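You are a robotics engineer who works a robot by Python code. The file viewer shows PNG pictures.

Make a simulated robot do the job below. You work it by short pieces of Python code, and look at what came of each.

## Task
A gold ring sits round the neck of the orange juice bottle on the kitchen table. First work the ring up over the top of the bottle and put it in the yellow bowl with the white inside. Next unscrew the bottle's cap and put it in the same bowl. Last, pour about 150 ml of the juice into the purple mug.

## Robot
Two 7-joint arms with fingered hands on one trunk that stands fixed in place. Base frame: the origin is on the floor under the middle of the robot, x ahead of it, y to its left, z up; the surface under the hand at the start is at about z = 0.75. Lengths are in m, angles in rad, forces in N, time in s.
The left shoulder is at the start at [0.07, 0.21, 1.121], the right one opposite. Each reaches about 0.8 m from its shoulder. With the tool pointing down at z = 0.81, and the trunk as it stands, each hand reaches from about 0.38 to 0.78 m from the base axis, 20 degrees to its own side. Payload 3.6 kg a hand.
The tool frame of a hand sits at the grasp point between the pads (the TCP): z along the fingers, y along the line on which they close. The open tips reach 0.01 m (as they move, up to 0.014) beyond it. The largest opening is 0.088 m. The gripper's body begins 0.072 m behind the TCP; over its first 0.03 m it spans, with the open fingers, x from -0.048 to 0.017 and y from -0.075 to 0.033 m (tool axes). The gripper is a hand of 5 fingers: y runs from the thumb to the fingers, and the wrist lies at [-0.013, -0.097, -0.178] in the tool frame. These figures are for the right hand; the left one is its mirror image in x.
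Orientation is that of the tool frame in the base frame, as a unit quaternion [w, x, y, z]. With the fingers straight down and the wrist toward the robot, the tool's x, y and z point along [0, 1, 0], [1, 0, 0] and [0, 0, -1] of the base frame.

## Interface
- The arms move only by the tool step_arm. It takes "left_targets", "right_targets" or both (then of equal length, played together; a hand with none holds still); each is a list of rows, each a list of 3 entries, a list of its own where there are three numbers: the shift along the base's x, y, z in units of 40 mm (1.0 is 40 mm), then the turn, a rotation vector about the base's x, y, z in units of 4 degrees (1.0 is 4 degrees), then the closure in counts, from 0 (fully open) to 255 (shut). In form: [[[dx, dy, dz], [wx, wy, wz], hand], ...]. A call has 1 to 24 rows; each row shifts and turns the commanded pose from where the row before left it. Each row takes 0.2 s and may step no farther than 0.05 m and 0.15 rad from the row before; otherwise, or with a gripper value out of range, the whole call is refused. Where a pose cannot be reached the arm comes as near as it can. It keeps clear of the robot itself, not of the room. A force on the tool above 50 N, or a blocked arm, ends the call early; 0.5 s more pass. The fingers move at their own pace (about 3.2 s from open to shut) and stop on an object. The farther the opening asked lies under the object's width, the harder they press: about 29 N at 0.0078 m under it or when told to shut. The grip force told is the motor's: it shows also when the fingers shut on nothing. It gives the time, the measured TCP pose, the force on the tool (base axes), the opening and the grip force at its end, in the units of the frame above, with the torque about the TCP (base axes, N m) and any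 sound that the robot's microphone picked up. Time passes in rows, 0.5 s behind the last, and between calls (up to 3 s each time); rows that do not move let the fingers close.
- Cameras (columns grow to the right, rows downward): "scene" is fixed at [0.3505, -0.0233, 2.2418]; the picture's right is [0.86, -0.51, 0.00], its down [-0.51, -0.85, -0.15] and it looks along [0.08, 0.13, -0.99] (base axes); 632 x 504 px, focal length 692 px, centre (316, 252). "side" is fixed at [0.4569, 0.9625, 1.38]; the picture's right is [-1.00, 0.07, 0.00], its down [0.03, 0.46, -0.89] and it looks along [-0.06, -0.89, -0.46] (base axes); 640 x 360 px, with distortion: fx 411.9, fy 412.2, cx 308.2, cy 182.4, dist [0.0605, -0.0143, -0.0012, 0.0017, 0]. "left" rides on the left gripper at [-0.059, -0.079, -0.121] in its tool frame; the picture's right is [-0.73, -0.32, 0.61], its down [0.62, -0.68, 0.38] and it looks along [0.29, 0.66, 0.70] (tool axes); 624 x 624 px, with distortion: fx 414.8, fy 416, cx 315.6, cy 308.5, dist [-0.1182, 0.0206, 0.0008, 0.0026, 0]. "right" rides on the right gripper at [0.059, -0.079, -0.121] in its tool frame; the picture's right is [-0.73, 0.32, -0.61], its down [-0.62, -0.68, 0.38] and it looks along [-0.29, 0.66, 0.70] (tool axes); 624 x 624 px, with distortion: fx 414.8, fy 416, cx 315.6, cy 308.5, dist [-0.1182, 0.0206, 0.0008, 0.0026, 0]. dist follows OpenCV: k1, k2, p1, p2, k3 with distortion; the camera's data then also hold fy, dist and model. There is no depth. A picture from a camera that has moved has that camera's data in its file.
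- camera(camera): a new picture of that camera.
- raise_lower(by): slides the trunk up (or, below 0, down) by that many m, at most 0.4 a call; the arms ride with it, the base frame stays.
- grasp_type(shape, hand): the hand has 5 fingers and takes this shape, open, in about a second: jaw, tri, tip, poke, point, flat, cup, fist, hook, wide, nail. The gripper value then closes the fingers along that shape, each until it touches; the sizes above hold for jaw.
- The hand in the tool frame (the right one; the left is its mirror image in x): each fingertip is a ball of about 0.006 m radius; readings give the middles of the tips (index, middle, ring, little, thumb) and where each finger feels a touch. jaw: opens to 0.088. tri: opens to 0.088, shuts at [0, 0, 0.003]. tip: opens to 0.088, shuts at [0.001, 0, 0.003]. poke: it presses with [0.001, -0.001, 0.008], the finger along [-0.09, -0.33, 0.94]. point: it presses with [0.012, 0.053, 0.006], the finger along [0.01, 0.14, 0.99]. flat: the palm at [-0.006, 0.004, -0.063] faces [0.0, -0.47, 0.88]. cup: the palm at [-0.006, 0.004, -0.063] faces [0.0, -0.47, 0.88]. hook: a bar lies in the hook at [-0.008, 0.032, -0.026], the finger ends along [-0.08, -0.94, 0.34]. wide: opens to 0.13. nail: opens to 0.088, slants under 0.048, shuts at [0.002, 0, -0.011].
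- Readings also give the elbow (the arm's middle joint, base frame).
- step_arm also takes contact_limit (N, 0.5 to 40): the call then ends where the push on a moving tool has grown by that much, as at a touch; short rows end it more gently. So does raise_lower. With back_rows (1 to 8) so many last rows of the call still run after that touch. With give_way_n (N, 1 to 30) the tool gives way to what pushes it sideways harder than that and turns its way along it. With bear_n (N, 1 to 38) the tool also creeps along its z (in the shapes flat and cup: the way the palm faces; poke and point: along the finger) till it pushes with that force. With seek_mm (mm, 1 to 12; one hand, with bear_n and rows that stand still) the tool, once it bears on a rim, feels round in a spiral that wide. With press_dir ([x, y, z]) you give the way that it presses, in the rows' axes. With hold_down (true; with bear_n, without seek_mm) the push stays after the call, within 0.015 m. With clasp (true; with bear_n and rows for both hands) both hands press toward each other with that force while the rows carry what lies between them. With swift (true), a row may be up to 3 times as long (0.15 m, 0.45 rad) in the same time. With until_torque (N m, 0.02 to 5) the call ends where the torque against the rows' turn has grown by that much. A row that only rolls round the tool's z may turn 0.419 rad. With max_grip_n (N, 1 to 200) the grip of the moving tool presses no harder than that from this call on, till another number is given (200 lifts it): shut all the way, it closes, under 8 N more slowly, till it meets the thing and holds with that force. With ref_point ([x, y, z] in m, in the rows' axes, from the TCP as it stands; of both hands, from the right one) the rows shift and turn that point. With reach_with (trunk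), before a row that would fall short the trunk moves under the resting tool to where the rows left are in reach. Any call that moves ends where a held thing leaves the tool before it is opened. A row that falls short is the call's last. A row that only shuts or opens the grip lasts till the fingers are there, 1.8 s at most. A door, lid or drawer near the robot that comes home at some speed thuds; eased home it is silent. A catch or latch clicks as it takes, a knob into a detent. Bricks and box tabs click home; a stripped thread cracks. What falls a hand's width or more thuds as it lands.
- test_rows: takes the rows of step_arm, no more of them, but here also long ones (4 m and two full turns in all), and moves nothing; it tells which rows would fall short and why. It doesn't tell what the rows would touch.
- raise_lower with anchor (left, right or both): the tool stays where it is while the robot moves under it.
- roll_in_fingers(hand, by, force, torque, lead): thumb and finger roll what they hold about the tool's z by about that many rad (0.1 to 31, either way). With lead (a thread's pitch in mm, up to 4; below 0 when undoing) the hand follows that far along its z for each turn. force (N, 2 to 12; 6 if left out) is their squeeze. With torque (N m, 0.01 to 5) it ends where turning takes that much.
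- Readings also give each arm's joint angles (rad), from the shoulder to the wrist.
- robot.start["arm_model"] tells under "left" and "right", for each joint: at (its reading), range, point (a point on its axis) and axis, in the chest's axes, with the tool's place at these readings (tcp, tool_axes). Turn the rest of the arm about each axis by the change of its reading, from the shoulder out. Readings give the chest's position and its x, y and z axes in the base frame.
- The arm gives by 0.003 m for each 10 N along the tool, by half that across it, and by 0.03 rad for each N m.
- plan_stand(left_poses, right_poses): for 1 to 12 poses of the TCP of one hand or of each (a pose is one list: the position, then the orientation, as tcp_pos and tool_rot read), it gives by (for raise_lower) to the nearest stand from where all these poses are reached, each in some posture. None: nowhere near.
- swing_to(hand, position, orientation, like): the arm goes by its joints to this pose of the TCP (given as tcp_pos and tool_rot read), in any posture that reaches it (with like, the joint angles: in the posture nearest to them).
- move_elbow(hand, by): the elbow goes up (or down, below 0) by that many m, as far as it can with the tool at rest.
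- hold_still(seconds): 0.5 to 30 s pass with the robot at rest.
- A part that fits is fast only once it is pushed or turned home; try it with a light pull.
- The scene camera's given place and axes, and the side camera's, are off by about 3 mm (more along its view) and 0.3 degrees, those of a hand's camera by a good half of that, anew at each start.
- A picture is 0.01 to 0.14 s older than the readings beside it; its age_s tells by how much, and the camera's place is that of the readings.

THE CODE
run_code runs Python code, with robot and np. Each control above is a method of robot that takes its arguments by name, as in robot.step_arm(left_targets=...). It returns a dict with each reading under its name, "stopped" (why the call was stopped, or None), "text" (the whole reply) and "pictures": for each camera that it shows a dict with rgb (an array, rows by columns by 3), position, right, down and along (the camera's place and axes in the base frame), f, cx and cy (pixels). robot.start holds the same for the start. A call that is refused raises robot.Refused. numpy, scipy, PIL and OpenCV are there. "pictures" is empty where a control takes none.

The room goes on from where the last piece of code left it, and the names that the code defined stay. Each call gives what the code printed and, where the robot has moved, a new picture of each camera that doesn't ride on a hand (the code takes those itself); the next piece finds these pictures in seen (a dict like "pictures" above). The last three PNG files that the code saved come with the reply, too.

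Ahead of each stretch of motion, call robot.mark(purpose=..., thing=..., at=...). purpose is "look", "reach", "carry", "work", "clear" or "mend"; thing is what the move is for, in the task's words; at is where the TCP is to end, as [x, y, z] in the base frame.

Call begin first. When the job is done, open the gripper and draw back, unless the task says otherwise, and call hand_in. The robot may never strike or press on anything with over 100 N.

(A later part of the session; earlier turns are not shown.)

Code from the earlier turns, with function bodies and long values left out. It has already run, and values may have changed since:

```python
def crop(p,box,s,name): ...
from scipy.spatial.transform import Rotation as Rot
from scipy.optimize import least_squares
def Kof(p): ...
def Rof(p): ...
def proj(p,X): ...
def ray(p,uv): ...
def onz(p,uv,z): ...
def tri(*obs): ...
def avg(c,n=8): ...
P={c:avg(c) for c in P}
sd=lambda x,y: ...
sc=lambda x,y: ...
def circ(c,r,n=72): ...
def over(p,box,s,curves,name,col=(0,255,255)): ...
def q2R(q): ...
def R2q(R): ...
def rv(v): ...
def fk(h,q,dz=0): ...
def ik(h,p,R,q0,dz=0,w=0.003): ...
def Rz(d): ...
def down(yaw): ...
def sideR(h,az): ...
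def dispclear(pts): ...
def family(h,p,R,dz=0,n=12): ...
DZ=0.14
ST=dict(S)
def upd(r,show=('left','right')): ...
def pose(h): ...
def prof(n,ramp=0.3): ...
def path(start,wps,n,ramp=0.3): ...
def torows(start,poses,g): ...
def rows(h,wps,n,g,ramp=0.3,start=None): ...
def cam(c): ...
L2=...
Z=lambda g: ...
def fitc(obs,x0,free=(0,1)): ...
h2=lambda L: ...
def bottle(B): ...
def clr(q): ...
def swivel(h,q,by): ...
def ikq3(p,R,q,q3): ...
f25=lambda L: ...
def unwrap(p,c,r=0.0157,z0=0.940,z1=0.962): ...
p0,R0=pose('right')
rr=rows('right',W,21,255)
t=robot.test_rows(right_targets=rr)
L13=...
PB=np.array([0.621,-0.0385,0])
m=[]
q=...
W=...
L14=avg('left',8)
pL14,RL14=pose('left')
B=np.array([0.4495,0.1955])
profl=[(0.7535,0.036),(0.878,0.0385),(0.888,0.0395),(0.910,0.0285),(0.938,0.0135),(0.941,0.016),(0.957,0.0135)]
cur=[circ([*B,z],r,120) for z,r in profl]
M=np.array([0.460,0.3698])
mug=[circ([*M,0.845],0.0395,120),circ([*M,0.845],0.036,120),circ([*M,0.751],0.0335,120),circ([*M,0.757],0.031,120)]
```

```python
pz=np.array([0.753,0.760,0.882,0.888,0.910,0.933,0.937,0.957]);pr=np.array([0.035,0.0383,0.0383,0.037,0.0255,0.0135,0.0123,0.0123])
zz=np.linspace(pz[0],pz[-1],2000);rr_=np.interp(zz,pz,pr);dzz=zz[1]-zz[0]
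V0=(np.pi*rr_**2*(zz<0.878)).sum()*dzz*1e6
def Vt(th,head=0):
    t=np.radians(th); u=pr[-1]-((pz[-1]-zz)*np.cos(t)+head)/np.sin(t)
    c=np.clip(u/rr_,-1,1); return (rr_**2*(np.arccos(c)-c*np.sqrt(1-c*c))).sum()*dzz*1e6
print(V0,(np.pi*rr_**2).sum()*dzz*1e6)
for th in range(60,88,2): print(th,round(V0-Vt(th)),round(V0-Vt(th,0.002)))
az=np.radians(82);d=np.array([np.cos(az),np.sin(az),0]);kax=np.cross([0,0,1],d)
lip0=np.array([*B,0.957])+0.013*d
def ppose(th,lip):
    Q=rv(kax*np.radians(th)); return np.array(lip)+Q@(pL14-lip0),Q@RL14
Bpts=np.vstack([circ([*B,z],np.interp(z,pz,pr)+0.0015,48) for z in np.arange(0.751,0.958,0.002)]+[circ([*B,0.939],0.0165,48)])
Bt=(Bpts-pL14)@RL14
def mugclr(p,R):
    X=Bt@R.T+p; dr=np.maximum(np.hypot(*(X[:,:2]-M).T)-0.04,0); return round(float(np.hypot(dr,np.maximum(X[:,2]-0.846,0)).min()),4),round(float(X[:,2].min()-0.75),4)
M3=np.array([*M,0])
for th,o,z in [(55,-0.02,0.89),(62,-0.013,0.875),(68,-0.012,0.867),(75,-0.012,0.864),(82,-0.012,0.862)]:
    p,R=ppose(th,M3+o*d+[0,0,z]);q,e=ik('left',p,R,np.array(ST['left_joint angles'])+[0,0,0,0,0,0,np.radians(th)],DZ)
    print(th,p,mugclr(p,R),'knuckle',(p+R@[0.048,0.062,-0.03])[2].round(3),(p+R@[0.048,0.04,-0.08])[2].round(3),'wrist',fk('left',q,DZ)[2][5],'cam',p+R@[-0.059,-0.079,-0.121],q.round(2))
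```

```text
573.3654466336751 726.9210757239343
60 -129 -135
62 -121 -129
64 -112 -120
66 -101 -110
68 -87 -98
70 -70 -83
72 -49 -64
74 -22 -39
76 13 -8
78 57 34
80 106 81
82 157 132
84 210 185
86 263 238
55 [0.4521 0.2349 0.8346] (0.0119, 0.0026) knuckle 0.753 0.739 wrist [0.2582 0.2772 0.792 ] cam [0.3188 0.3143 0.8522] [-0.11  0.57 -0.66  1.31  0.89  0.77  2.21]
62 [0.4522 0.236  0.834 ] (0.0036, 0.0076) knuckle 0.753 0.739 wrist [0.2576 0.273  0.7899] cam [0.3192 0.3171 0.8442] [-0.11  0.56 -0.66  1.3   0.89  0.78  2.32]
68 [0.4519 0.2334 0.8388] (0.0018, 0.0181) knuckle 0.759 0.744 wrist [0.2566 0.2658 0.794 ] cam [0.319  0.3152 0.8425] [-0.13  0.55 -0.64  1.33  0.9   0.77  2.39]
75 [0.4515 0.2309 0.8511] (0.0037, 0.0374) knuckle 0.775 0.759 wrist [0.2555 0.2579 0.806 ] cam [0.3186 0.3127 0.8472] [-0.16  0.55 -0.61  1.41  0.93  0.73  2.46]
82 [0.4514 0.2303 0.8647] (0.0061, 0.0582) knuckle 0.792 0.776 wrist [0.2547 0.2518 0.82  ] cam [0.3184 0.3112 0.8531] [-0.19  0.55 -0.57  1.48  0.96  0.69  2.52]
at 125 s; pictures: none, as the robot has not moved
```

```python
def lipat(th): return M3-0.012*d+[0,0,np.interp(th,[66,75,82,86],[0.895,0.873,0.866,0.864])]
Rt=lambda th: rv(kax*np.radians(th))@RL14
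W=[(pL14+[0,0,0.018],Rt(0)),(pL14+[0,0.003,0.035],Rt(7)),(pL14+[-0.003,0.02,0.04],Rt(33)),ppose(66,lipat(66))]
ps=path(pose('left'),W,24,0.35)
print([mugclr(*p) for p in ps])
lr=torows(pose('left'),ps,255)
print(robot.test_rows(left_targets=torows(pose('left'),ps[2::3]+[ppose(t,lipat(t)) for t in (75,82,86)],255))['text'])
t=robot.test_rows(left_targets=lr);print(t['text'])
if 'every row is in reach' in t['text']:
    robot.mark(purpose='carry',thing='orange juice bottle',at=W[-1][0].tolist())
    upd(robot.step_arm(left_targets=lr),('left',))
    upd(robot.hold_still(seconds=3),('left',))
    L15=avg('left',4);SD15=avg('side',8);SC15=avg('scene',8)
    def incur():
        p,R=pose('left'); return [((circ([*B,z],r,90)-pL14)@RL14)@R.T+p for z,r in [(0.752,0.037),(0.864,0.0395),(0.9385,0.016),(0.957,0.0135)]]
    over(L15,(0,0,624,624),2,incur()+mug[:1],'a.png');over(SD15,(230,190,370,360),6,incur()+mug[:1],'b.png');over(SC15,(230,130,350,280),7,incur()+mug[:1],'c.png')
```

```text
[(0.0949, 0.0026), (0.0949, 0.0074), (0.0949, 0.0146), (0.0949, 0.0211), (0.0945, 0.027), (0.0936, 0.0311), (0.0922, 0.0309), (0.0898, 0.0303), (0.0864, 0.0299), (0.0822, 0.0296), (0.0772, 0.0296), (0.0715, 0.0299), (0.0652, 0.0305), (0.0586, 0.0312), (0.052, 0.0322), (0.0451, 0.0334), (0.039, 0.0347), (0.0339, 0.0359), (0.0294, 0.037), (0.0254, 0.038), (0.0222, 0.0387), (0.0199, 0.0393), (0.0184, 0.0397), (0.0179, 0.0398)]
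every row is in reach
left fingertips at the last pose, as now bent (base frame): [[0.483, 0.232, 0.843], [0.479, 0.218, 0.848], [0.475, 0.205, 0.844], [0.465, 0.195, 0.825], [0.424, 0.231, 0.909]]
every row is in reach
left fingertips at the last pose, as now bent (base frame): [[0.485, 0.246, 0.834], [0.48, 0.231, 0.834], [0.477, 0.22, 0.825], [0.468, 0.217, 0.803], [0.423, 0.224, 0.893]]
time: 130.2
left_tcp_pos: [0.4511, 0.2334, 0.8621]
left_tool_rot: [0.646, -0.125, 0.432, -0.616]
left_wrist_force: [-0.7, 0.7, -6.5]
left_torque: [0.05, -0.06, 0.01]
left_opening: 0.0722
left_gripper_force: 29.0
left_shape: wide
left_fingertips: [[-0.0041, 0.0431, 0.0033], [0.0102, 0.0387, 0.0047], [0.0242, 0.04, 0.0016], [0.0357, 0.0485, -0.0167], [0.0008, -0.0442, 0.0026]]
left_touch: [[-0.0056, 0.0389, -0.0125], [0.01, 0.0347, 0.0047], [0.0244, 0.0358, -0.0009], -, [0.0004, -0.0393, -0.0091]]
left_joint angles: [-0.11, 0.668, -0.75, 1.475, 1.124, 0.789, 2.206]
left_elbow: [0.0633, 0.3827, 1.008]
left joints allow a turn about the tool's z of: [1.047, -0.524]
trunk travel left (down, up): [-0.796, 0.144]
chest position: [0.0038, 0.0013, 1.2604]
stopped: None []
time: 133.2
left_tcp_pos: [0.4512, 0.2333, 0.8621]
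left_tool_rot: [0.646, -0.125, 0.432, -0.617]
left_wrist_force: [0.9, -0.4, -6.0]
left_mean force: [0.02, -0.1, -6.47]
left_torque: [0.03, -0.11, 0.03]
left_opening: 0.0725
left_gripper_force: 29.0
left_shape: wide
left_fingertips: [[-0.0052, 0.0432, 0.003], [0.0102, 0.0387, 0.0047], [0.0222, 0.0393, 0.0013], [0.0357, 0.0485, -0.0167], [0.0027, -0.0442, 0.002]]
left_touch: [[-0.0064, 0.0389, -0.0119], [0.0104, 0.0358, 0.0036], [0.0234, 0.0349, 0.0], -, [0.0002, -0.0397, -0.0098]]
left_joint angles: [-0.11, 0.668, -0.75, 1.475, 1.124, 0.787, 2.204]
left_elbow: [0.0633, 0.3827, 1.008]
trunk travel left (down, up): [-0.796, 0.144]
chest position: [0.0038, 0.0012, 1.2604]
stopped: None []
at 133 s; pictures: scene, side, a.png, b.png, c.png
```

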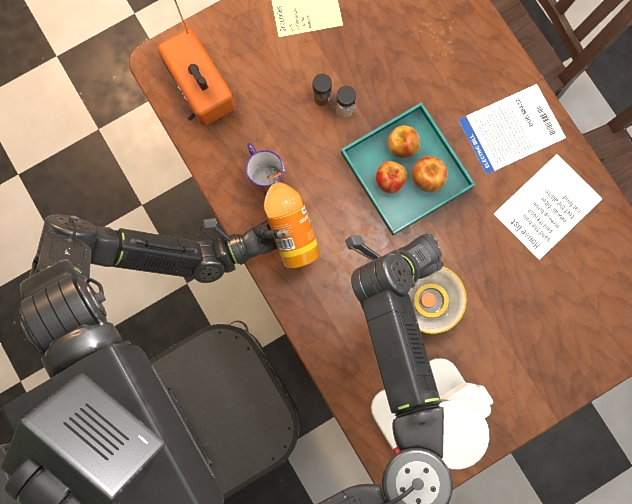

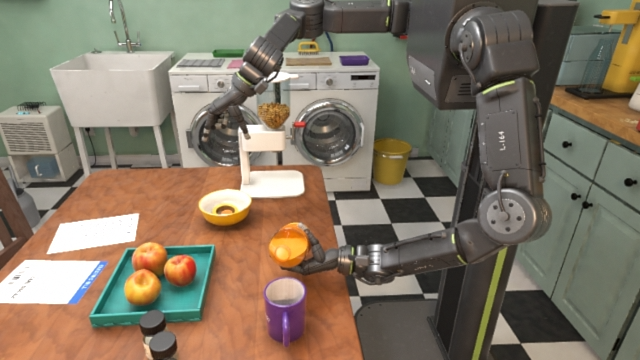

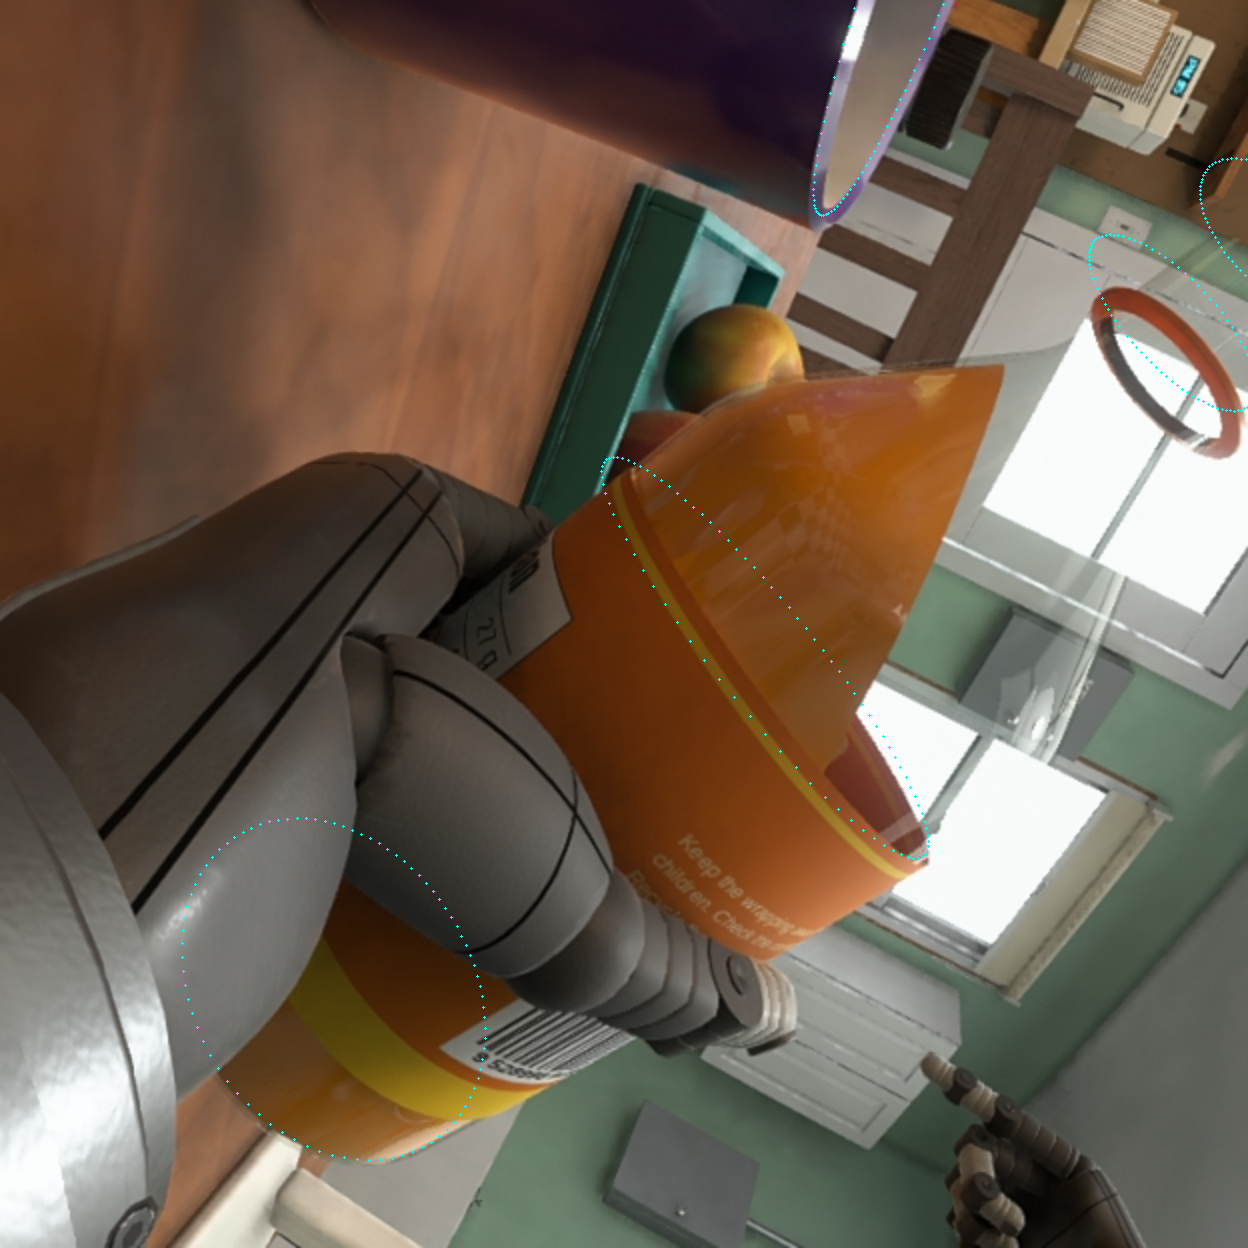

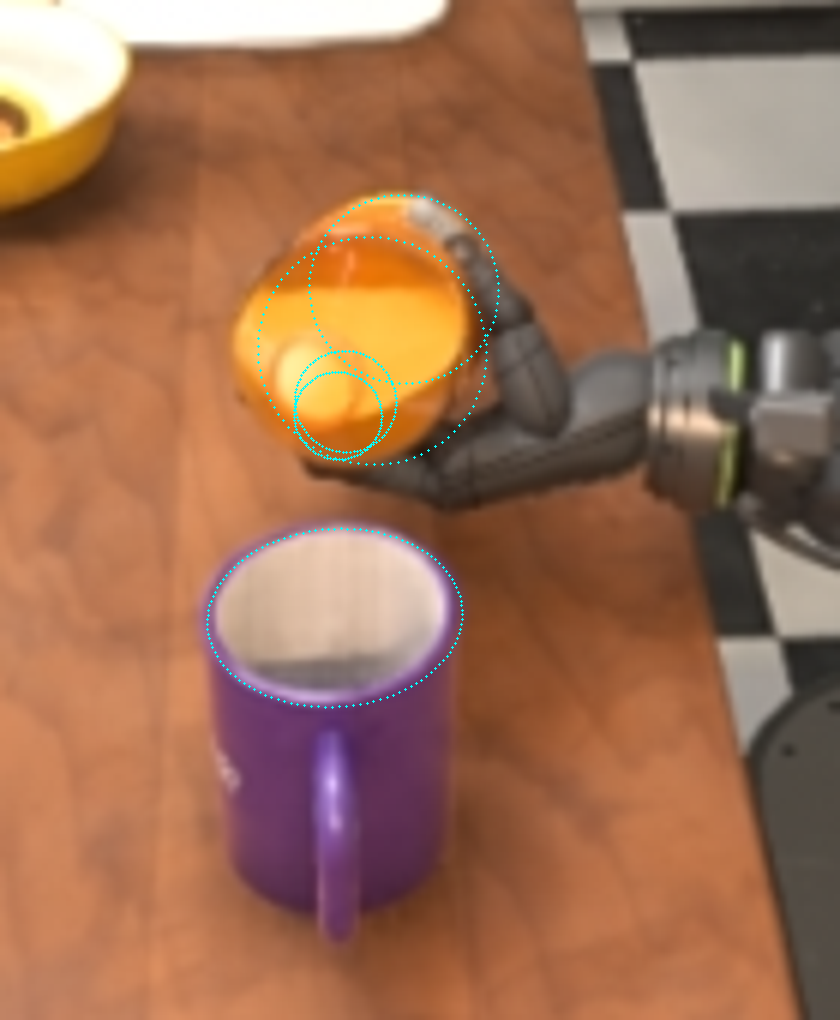

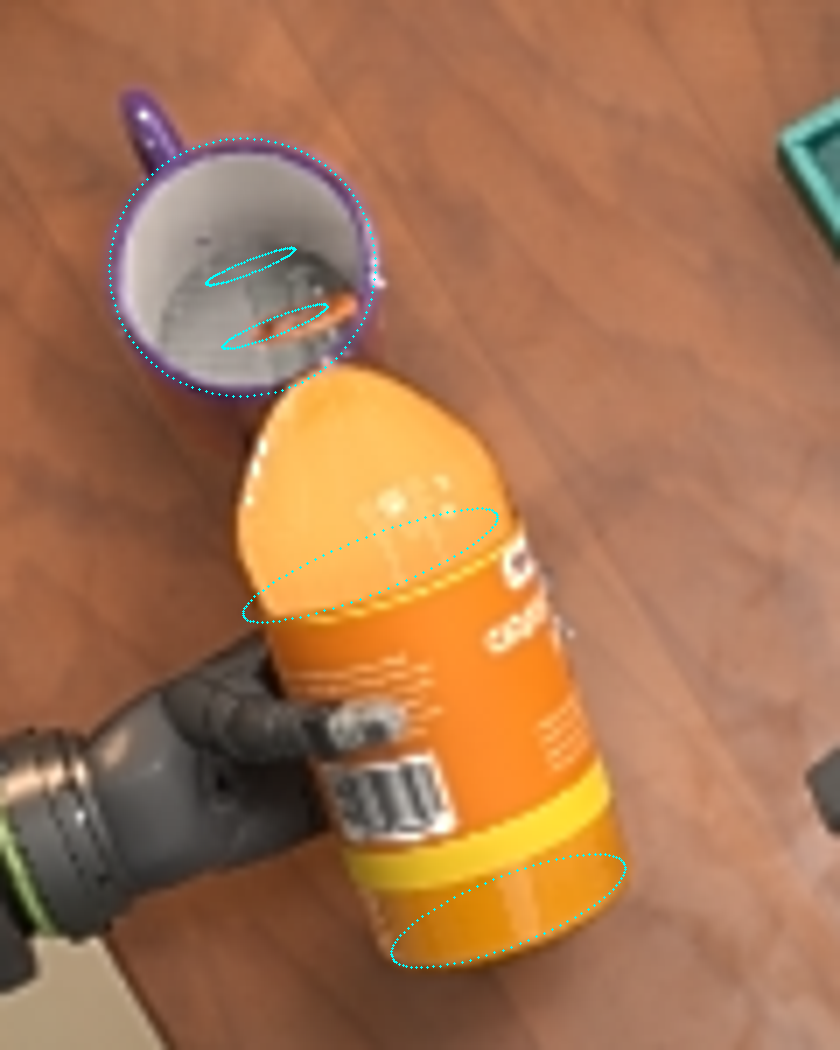

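```python
L16=avg('left',4)
print(np.abs(L16['rgb'].astype(int)-L15['rgb'])[120:250,530:624].mean())
sd6=lambda L:[(230+(x+.5)/6-.5,190+(y+.5)/6-.5) for x,y in L]
sc7=lambda L:[sc(x,y) for x,y in L]
neck,e=tri((L15,h2([(1166,372)])[0]),(SC15,sc(306,317)),(SD15,sd6([(305,380)])[0]));print(neck,e)
p,R=pose('left')
print('nominal',((np.array([*B,0.9385])-pL14)@RL14)@R.T+p)
def frame(x):
    a=np.array([np.sin(x[3])*np.cos(x[4]),np.sin(x[3])*np.sin(x[4]),np.cos(x[3])]);u=np.cross([0,0,1],a);u/=np.linalg.norm(u);return a,u,np.cross(a,u)
def ring3(x,z,r,n=1440):
    a,u,v=frame(x);t=np.linspace(0,2*np.pi,n)[:,None];return x[:3]+a*(z-0.9385)+r*(np.cos(t)*u+np.sin(t)*v)
# heights of the label's stripes from the upright picture
s1,e=fitc([(L13,h2([(601,480),(640,570),(720,690),(810,790),(905,857)]))],[*B,0.86,0.0398],(2,));print(s1,e)
s2,e=fitc([(L13,h2([(330,945),(390,1020),(460,1065),(530,1082)]))],[*B,0.785,0.0398],(2,));print(s2,e)
s3,e=fitc([(L13,h2([(1091,262),(1115,236),(1180,266),(1240,340),(1228,409),(1160,378),(1110,320)]))],[*B,0.9385,0.0165],(0,1,2));print(s3,e)
obs=[(L15,s1[2],0.0398,h2([(616,490),(655,580),(730,690),(815,795),(893,873)])),
     (L15,s2[2],0.0398,h2([(328,945),(385,1020),(450,1066),(520,1087)])),
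     (L15,0.9385,0.0165,h2([(1091,312),(1115,288),(1178,320),(1232,395),(1220,459),(1158,425),(1108,365)]))]
def f(x):
    o=[]
    for P_,z,r,uvs in obs:
        c=proj(P_,ring3(x,z,r)); o+=[np.linalg.norm(c-uv,axis=1).min() for uv in uvs]
    return np.r_[o,3*(proj(SC15,x[:3])[0]-sc(304,317)),2*(proj(SD15,x[:3])[0]-sd6([(308,383)])[0])]
s=least_squares(f,np.r_[neck,np.radians([64,79])],diff_step=1e-4,x_scale=[1e-3]*3+[1e-2]*2);X15=s.x;print(X15[:3],np.degrees(X15[3:]),s.fun.round(1))
cur=[ring3(X15,z,r,90) for z,r in [(0.752,0.037),(s1[2],0.0398),(s2[2],0.0398),(0.9385,0.016),(0.957,0.0135)]]
over(L15,(0,0,624,624),2,cur,'a.png');over(SC15,(230,130,350,280),7,cur,'c.png')
```

```text
5.547408619749045
[0.4654 0.3304 0.905 ] [array([ 0.87, -1.69]), array([ 0.95, -0.29]), array([ 0.98, -0.07])]
nominal [0.4548 0.3347 0.8992]
[0.4495 0.1955 0.8637 0.0398] [1.8 0.8 1.1 0.8 0.1]
[0.4495 0.1955 0.7924 0.0398] [0.5 0.4 0.9 0.1]
[0.4521 0.1944 0.9396 0.0165] [1.2 0.6 1.3 0.4 1.6 2.2 1.8]
[0.4614 0.3288 0.9035] [63.0684 78.6767] [ 0.5  1.8  0.5  0.5  1.7  1.   0.5  0.9  0.3  2.   1.8  0.4  0.3  1.2  1.   0.5 -0.   4.7  5.1 -1.1]
at 133 s; pictures: a.png, c.png
```

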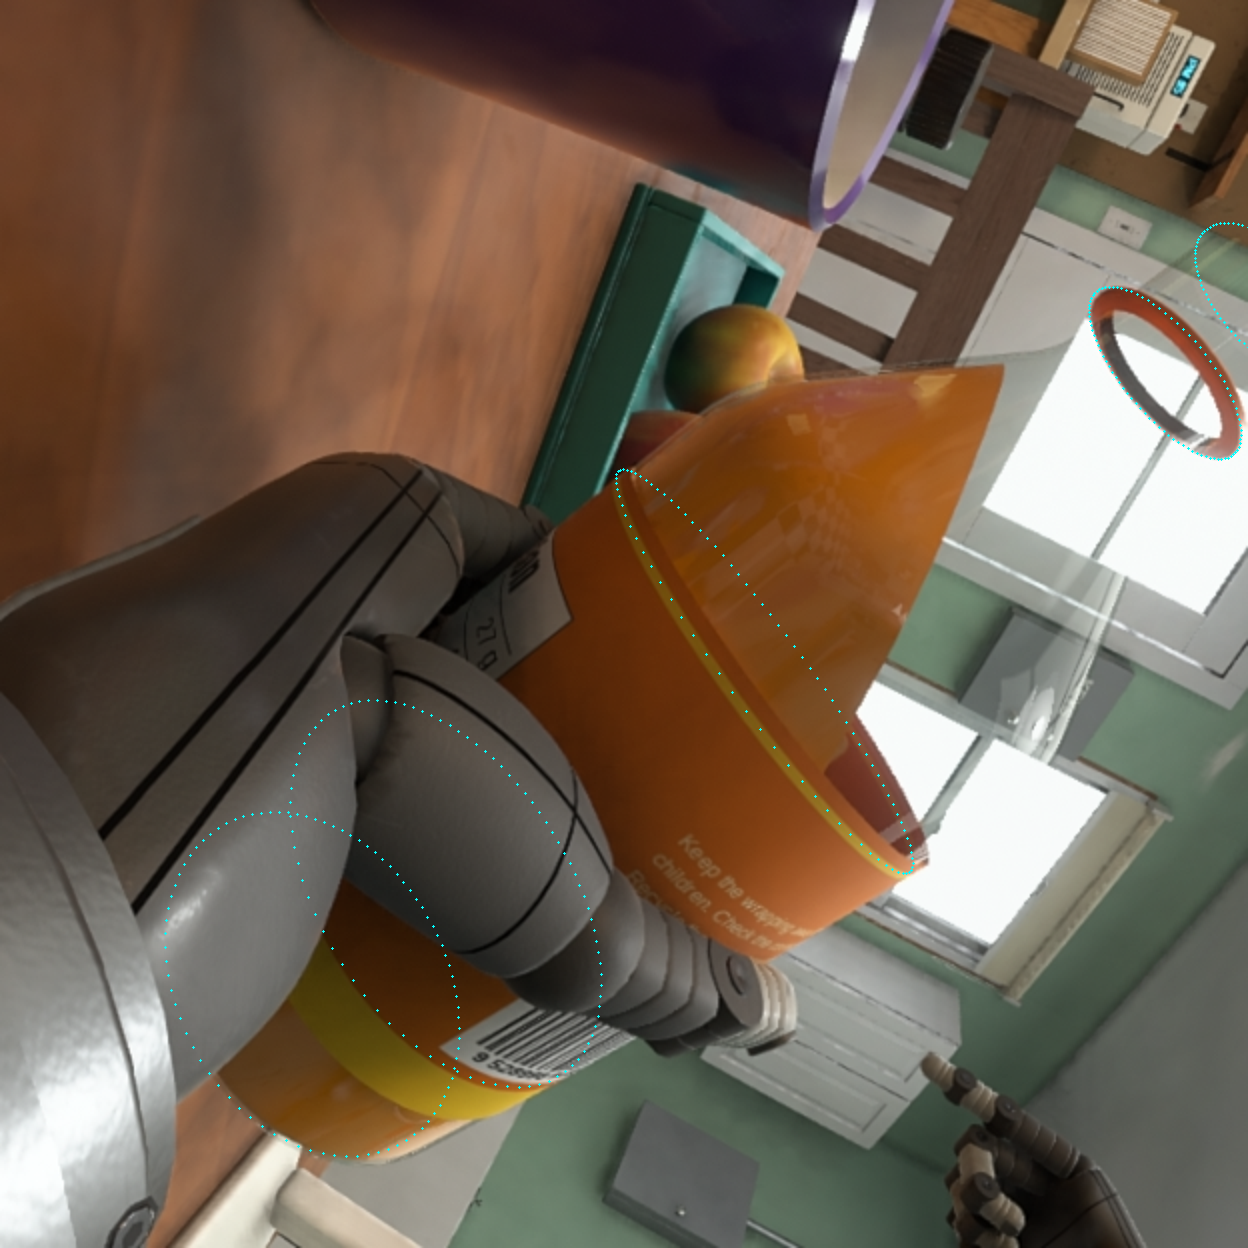

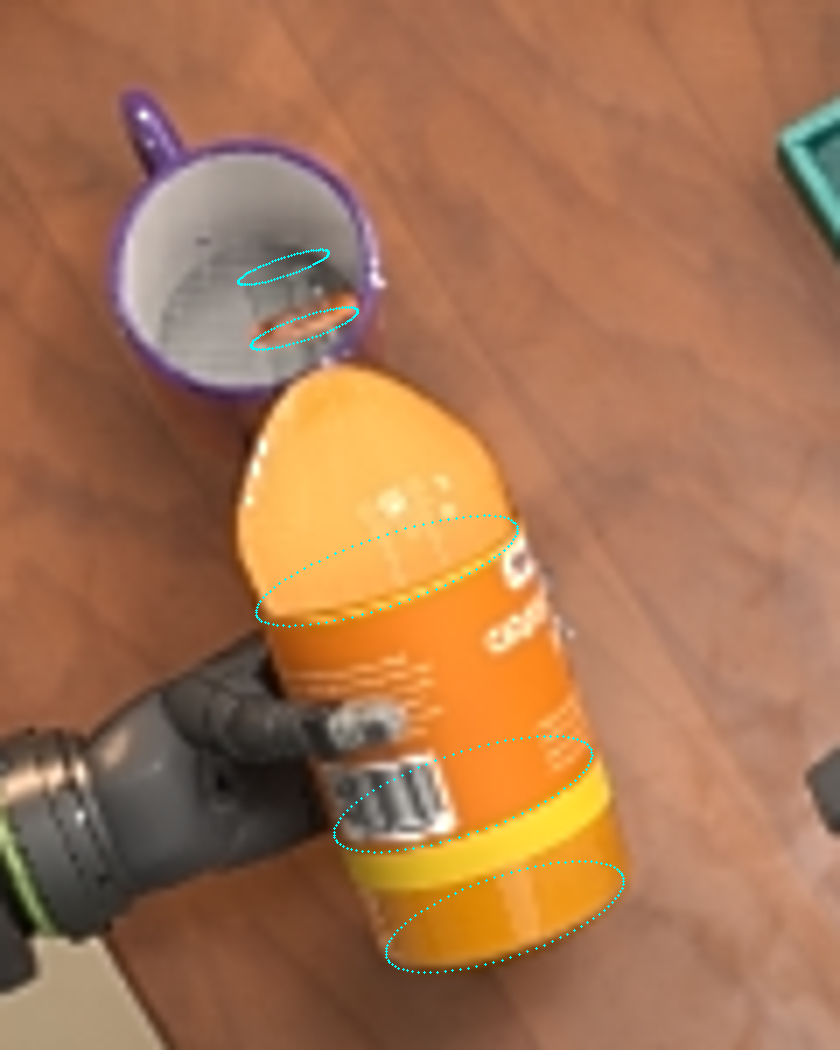

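```python
X15[:3]=[0.4638,0.3300,0.9043];X15[3]=np.radians(63.3)
p15,R15=pose('left')
a,u,v=frame(X15);d=np.array([np.cos(X15[4]),np.sin(X15[4]),0]);kax=u
lip15=X15[:3]+a*0.0185-v*0.013
def ppose(th,lip=None):
    lip=lipat(th) if lip is None else lip
    Q=rv(kax*np.radians(th-63.3)); return np.array(lip)+Q@(p15-lip15),Q@R15
def lipat(th): return M3-0.011*d+[0,0,np.interp(th,[63,73,76,82,86],[0.90,0.876,0.871,0.867,0.865])]
Bt=(np.vstack([ring3(X15,z,np.interp(z,pz,pr)+0.0015,48) for z in np.arange(0.751,0.958,0.002)]+[ring3(X15,0.9385,0.0165,48)])-p15)@R15
print(lip15,[(t,mugclr(*ppose(t))) for t in (68,73,76,79,82,85)])
def tiltrows(t0,t1,n,start=None,ramp=0.3): return torows(start or ppose(t0),[ppose(t0+(t1-t0)*s) for s in prof(n,ramp)],255)
def neckpx(p):
    im=p['rgb'][90:260,530:624].astype(int);m=(im[...,0]>1.9*im[...,1])&(im[...,0]>90)
    ys,xs=np.nonzero(m);return (xs.max()+530,ys.max()+90)
robot.mark(purpose='work',thing='pour juice into the purple mug',at=ppose(82)[0].tolist())
upd(robot.step_arm(left_targets=rows('left',[ppose(73)],8,255)),('left',))
def look(n=4):
    global Ln,SDn,SCn
    Ln=avg('left',n);SDn=avg('side',2*n);SCn=avg('scene',2*n)
    p,R=pose('left')
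    cur=[((ring3(X15,z,r,90)-p15)@R15)@R.T+p for z,r in [(0.752,0.037),(s1[2],0.0398),(0.9385,0.0165),(0.957,0.0135)]]
    over(Ln,(0,0,624,624),2,cur,'a.png');over(SDn,(230,190,370,360),6,cur[2:],'b.png');over(SCn,(230,130,350,280),7,cur[2:],'c.png')
    print('neck px',neckpx(L15),neckpx(Ln),'hand tilt',63.3+np.degrees(Rot.from_matrix(R@R15.T).as_rotvec()@kax))
look()
```

```text
[0.4682 0.3519 0.901 ] [(68, (0.0145, 0.0391)), (73, (0.0104, 0.043)), (76, (0.0088, 0.0476)), (79, (0.0093, 0.0553)), (82, (0.0096, 0.0632)), (85, (0.0102, 0.0717))]
time: 135.1
left_tcp_pos: [0.4402, 0.2371, 0.8578]
left_tool_rot: [-0.626, 0.188, -0.389, 0.649]
left_wrist_force: [-0.7, 0.1, -6.7]
left_torque: [0.0, -0.06, 0.0]
left_opening: 0.0685
left_gripper_force: 29.3
left_shape: wide
left_fingertips: [[-0.0043, 0.0423, 0.0025], [0.0094, 0.0414, 0.0043], [0.0228, 0.0425, -0.0006], [0.0357, 0.0485, -0.0167], [0.0029, -0.0405, 0.003]]
left_touch: [[-0.0058, 0.0422, -0.0141], [0.0096, 0.0373, 0.003], [0.0232, 0.0377, -0.0008], -, [0.0011, -0.0383, -0.009]]
left_joint angles: [-0.129, 0.672, -0.77, 1.484, 1.143, 0.822, 2.353]
left_elbow: [0.0594, 0.3819, 1.0078]
left joints allow a turn about the tool's z of: [1.222, -0.524]
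trunk travel left (down, up): [-0.796, 0.144]
chest position: [0.0037, 0.0012, 1.2604]
stopped: None []
neck px (np.int64(609), np.int64(194)) (np.int64(611), np.int64(197)) hand tilt 73.05388005964056
at 136 s; pictures: scene, side, a.png, b.png, c.png
```

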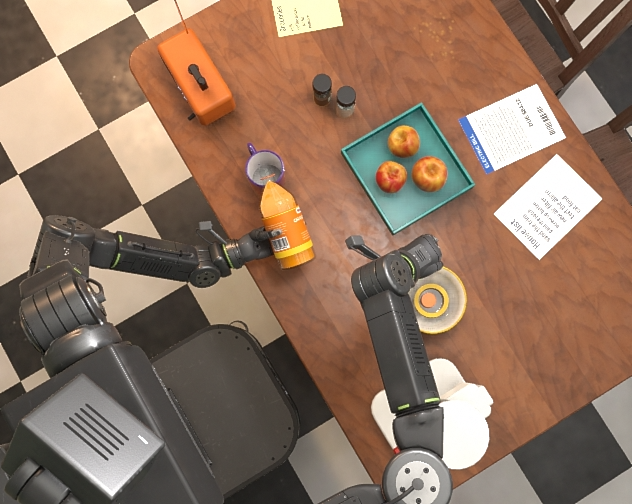

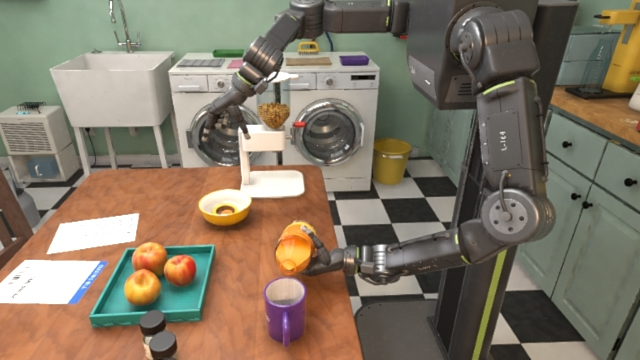

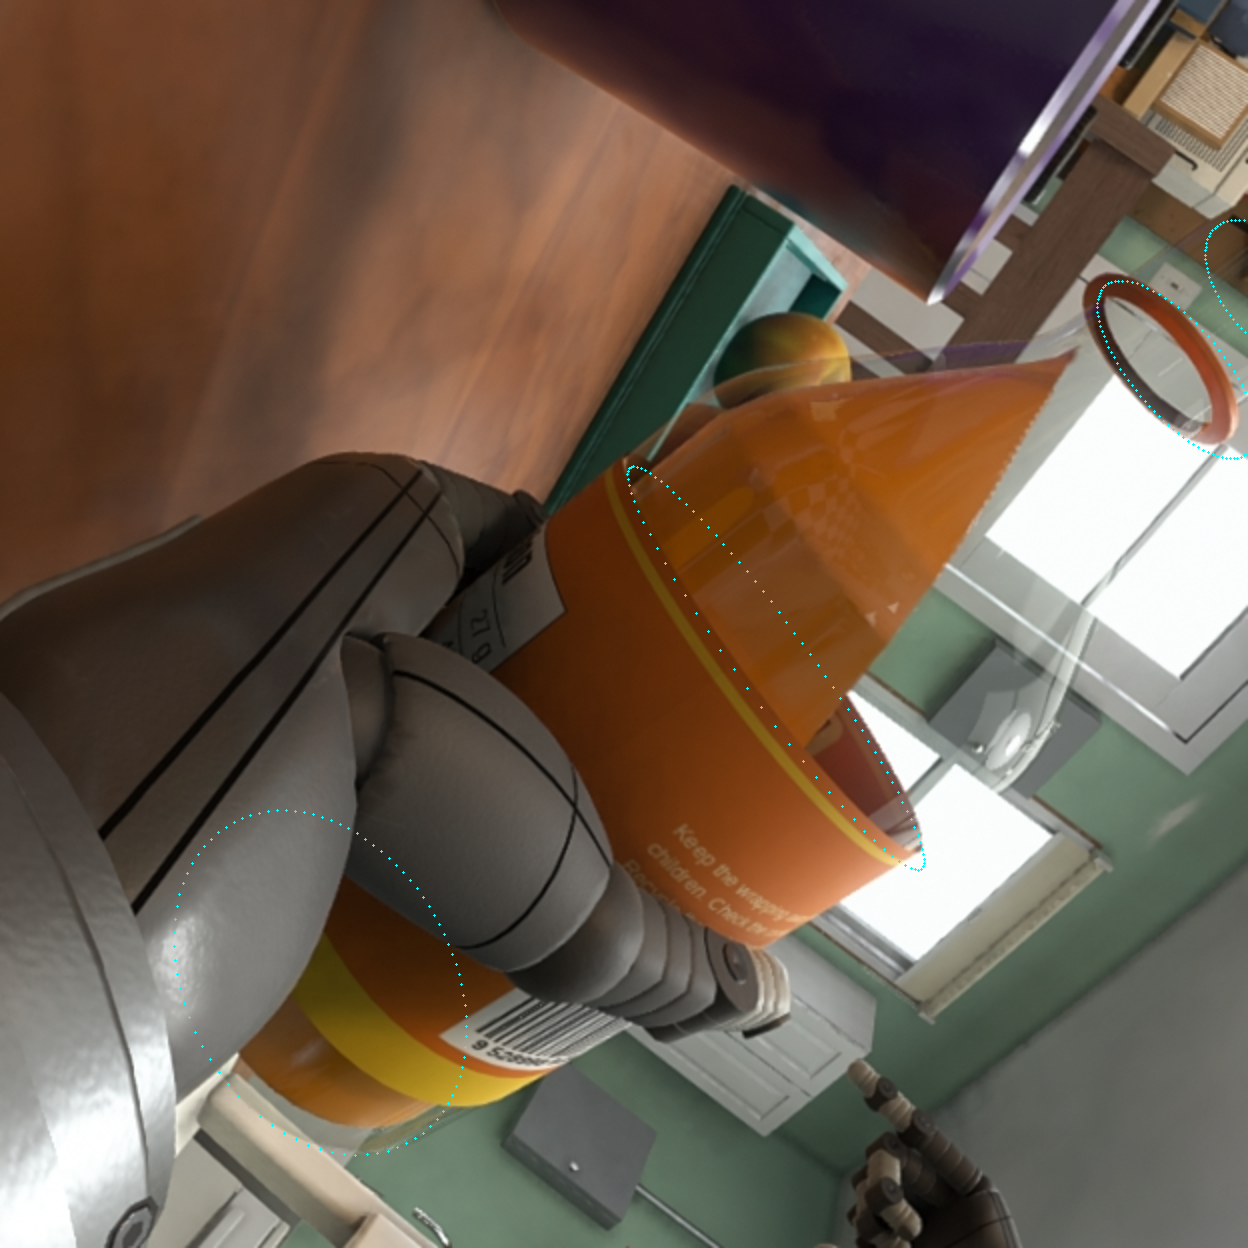

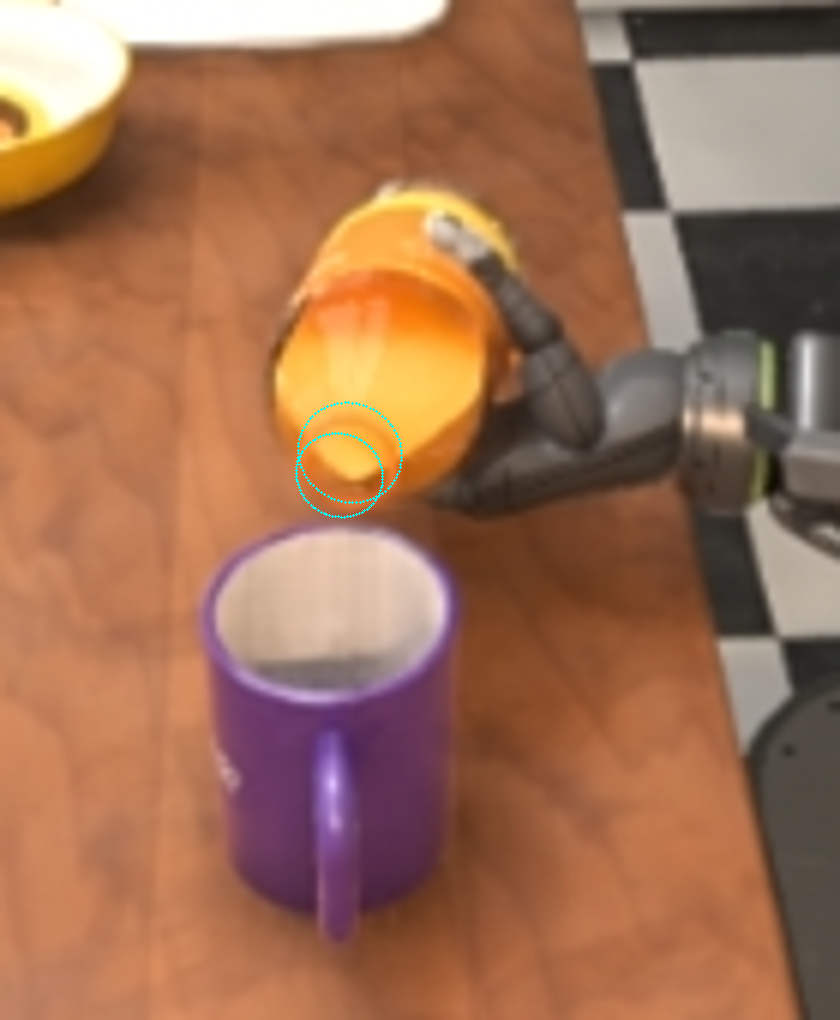

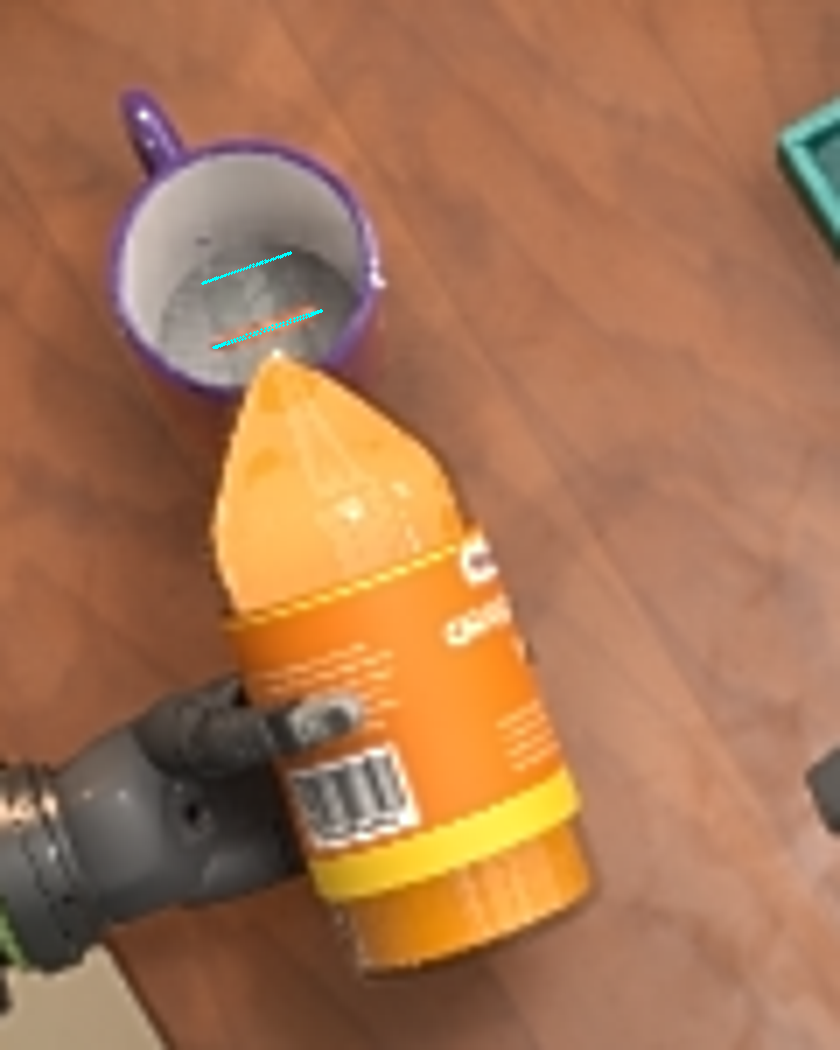

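```python
upd(robot.step_arm(left_targets=tiltrows(73,79,12)+[Z(255)]*10),('left',))
look(2)
```

```text
time: 140.1
left_tcp_pos: [0.4392, 0.2347, 0.8628]
left_tool_rot: [-0.612, 0.225, -0.363, 0.665]
left_wrist_force: [-0.1, 1.3, -5.9]
left_mean force: [0.05, -0.15, -6.17]
left_torque: [0.01, -0.08, -0.01]
left_opening: 0.0685
left_gripper_force: 28.6
left_shape: wide
left_fingertips: [[-0.0043, 0.0423, 0.0025], [0.0094, 0.0414, 0.0043], [0.0228, 0.0425, -0.0006], [0.0357, 0.0485, -0.0167], [0.0029, -0.0405, 0.003]]
left_touch: [[-0.0068, 0.041, -0.0141], [0.0087, 0.0378, 0.0032], [0.0228, 0.0394, 0.0001], -, [0.001, -0.0369, -0.0093]]
left_joint angles: [-0.141, 0.679, -0.763, 1.531, 1.18, 0.808, 2.403]
left_elbow: [0.0538, 0.3863, 1.0076]
left joints allow a turn about the tool's z of: [1.396, -0.349]
trunk travel left (down, up): [-0.796, 0.144]
chest position: [0.0037, 0.0012, 1.2604]
stopped: None []
neck px (np.int64(609), np.int64(194)) (np.int64(611), np.int64(197)) hand tilt 78.78188059405534
at 141 s; pictures: scene, side, a.png, b.png, c.png
```

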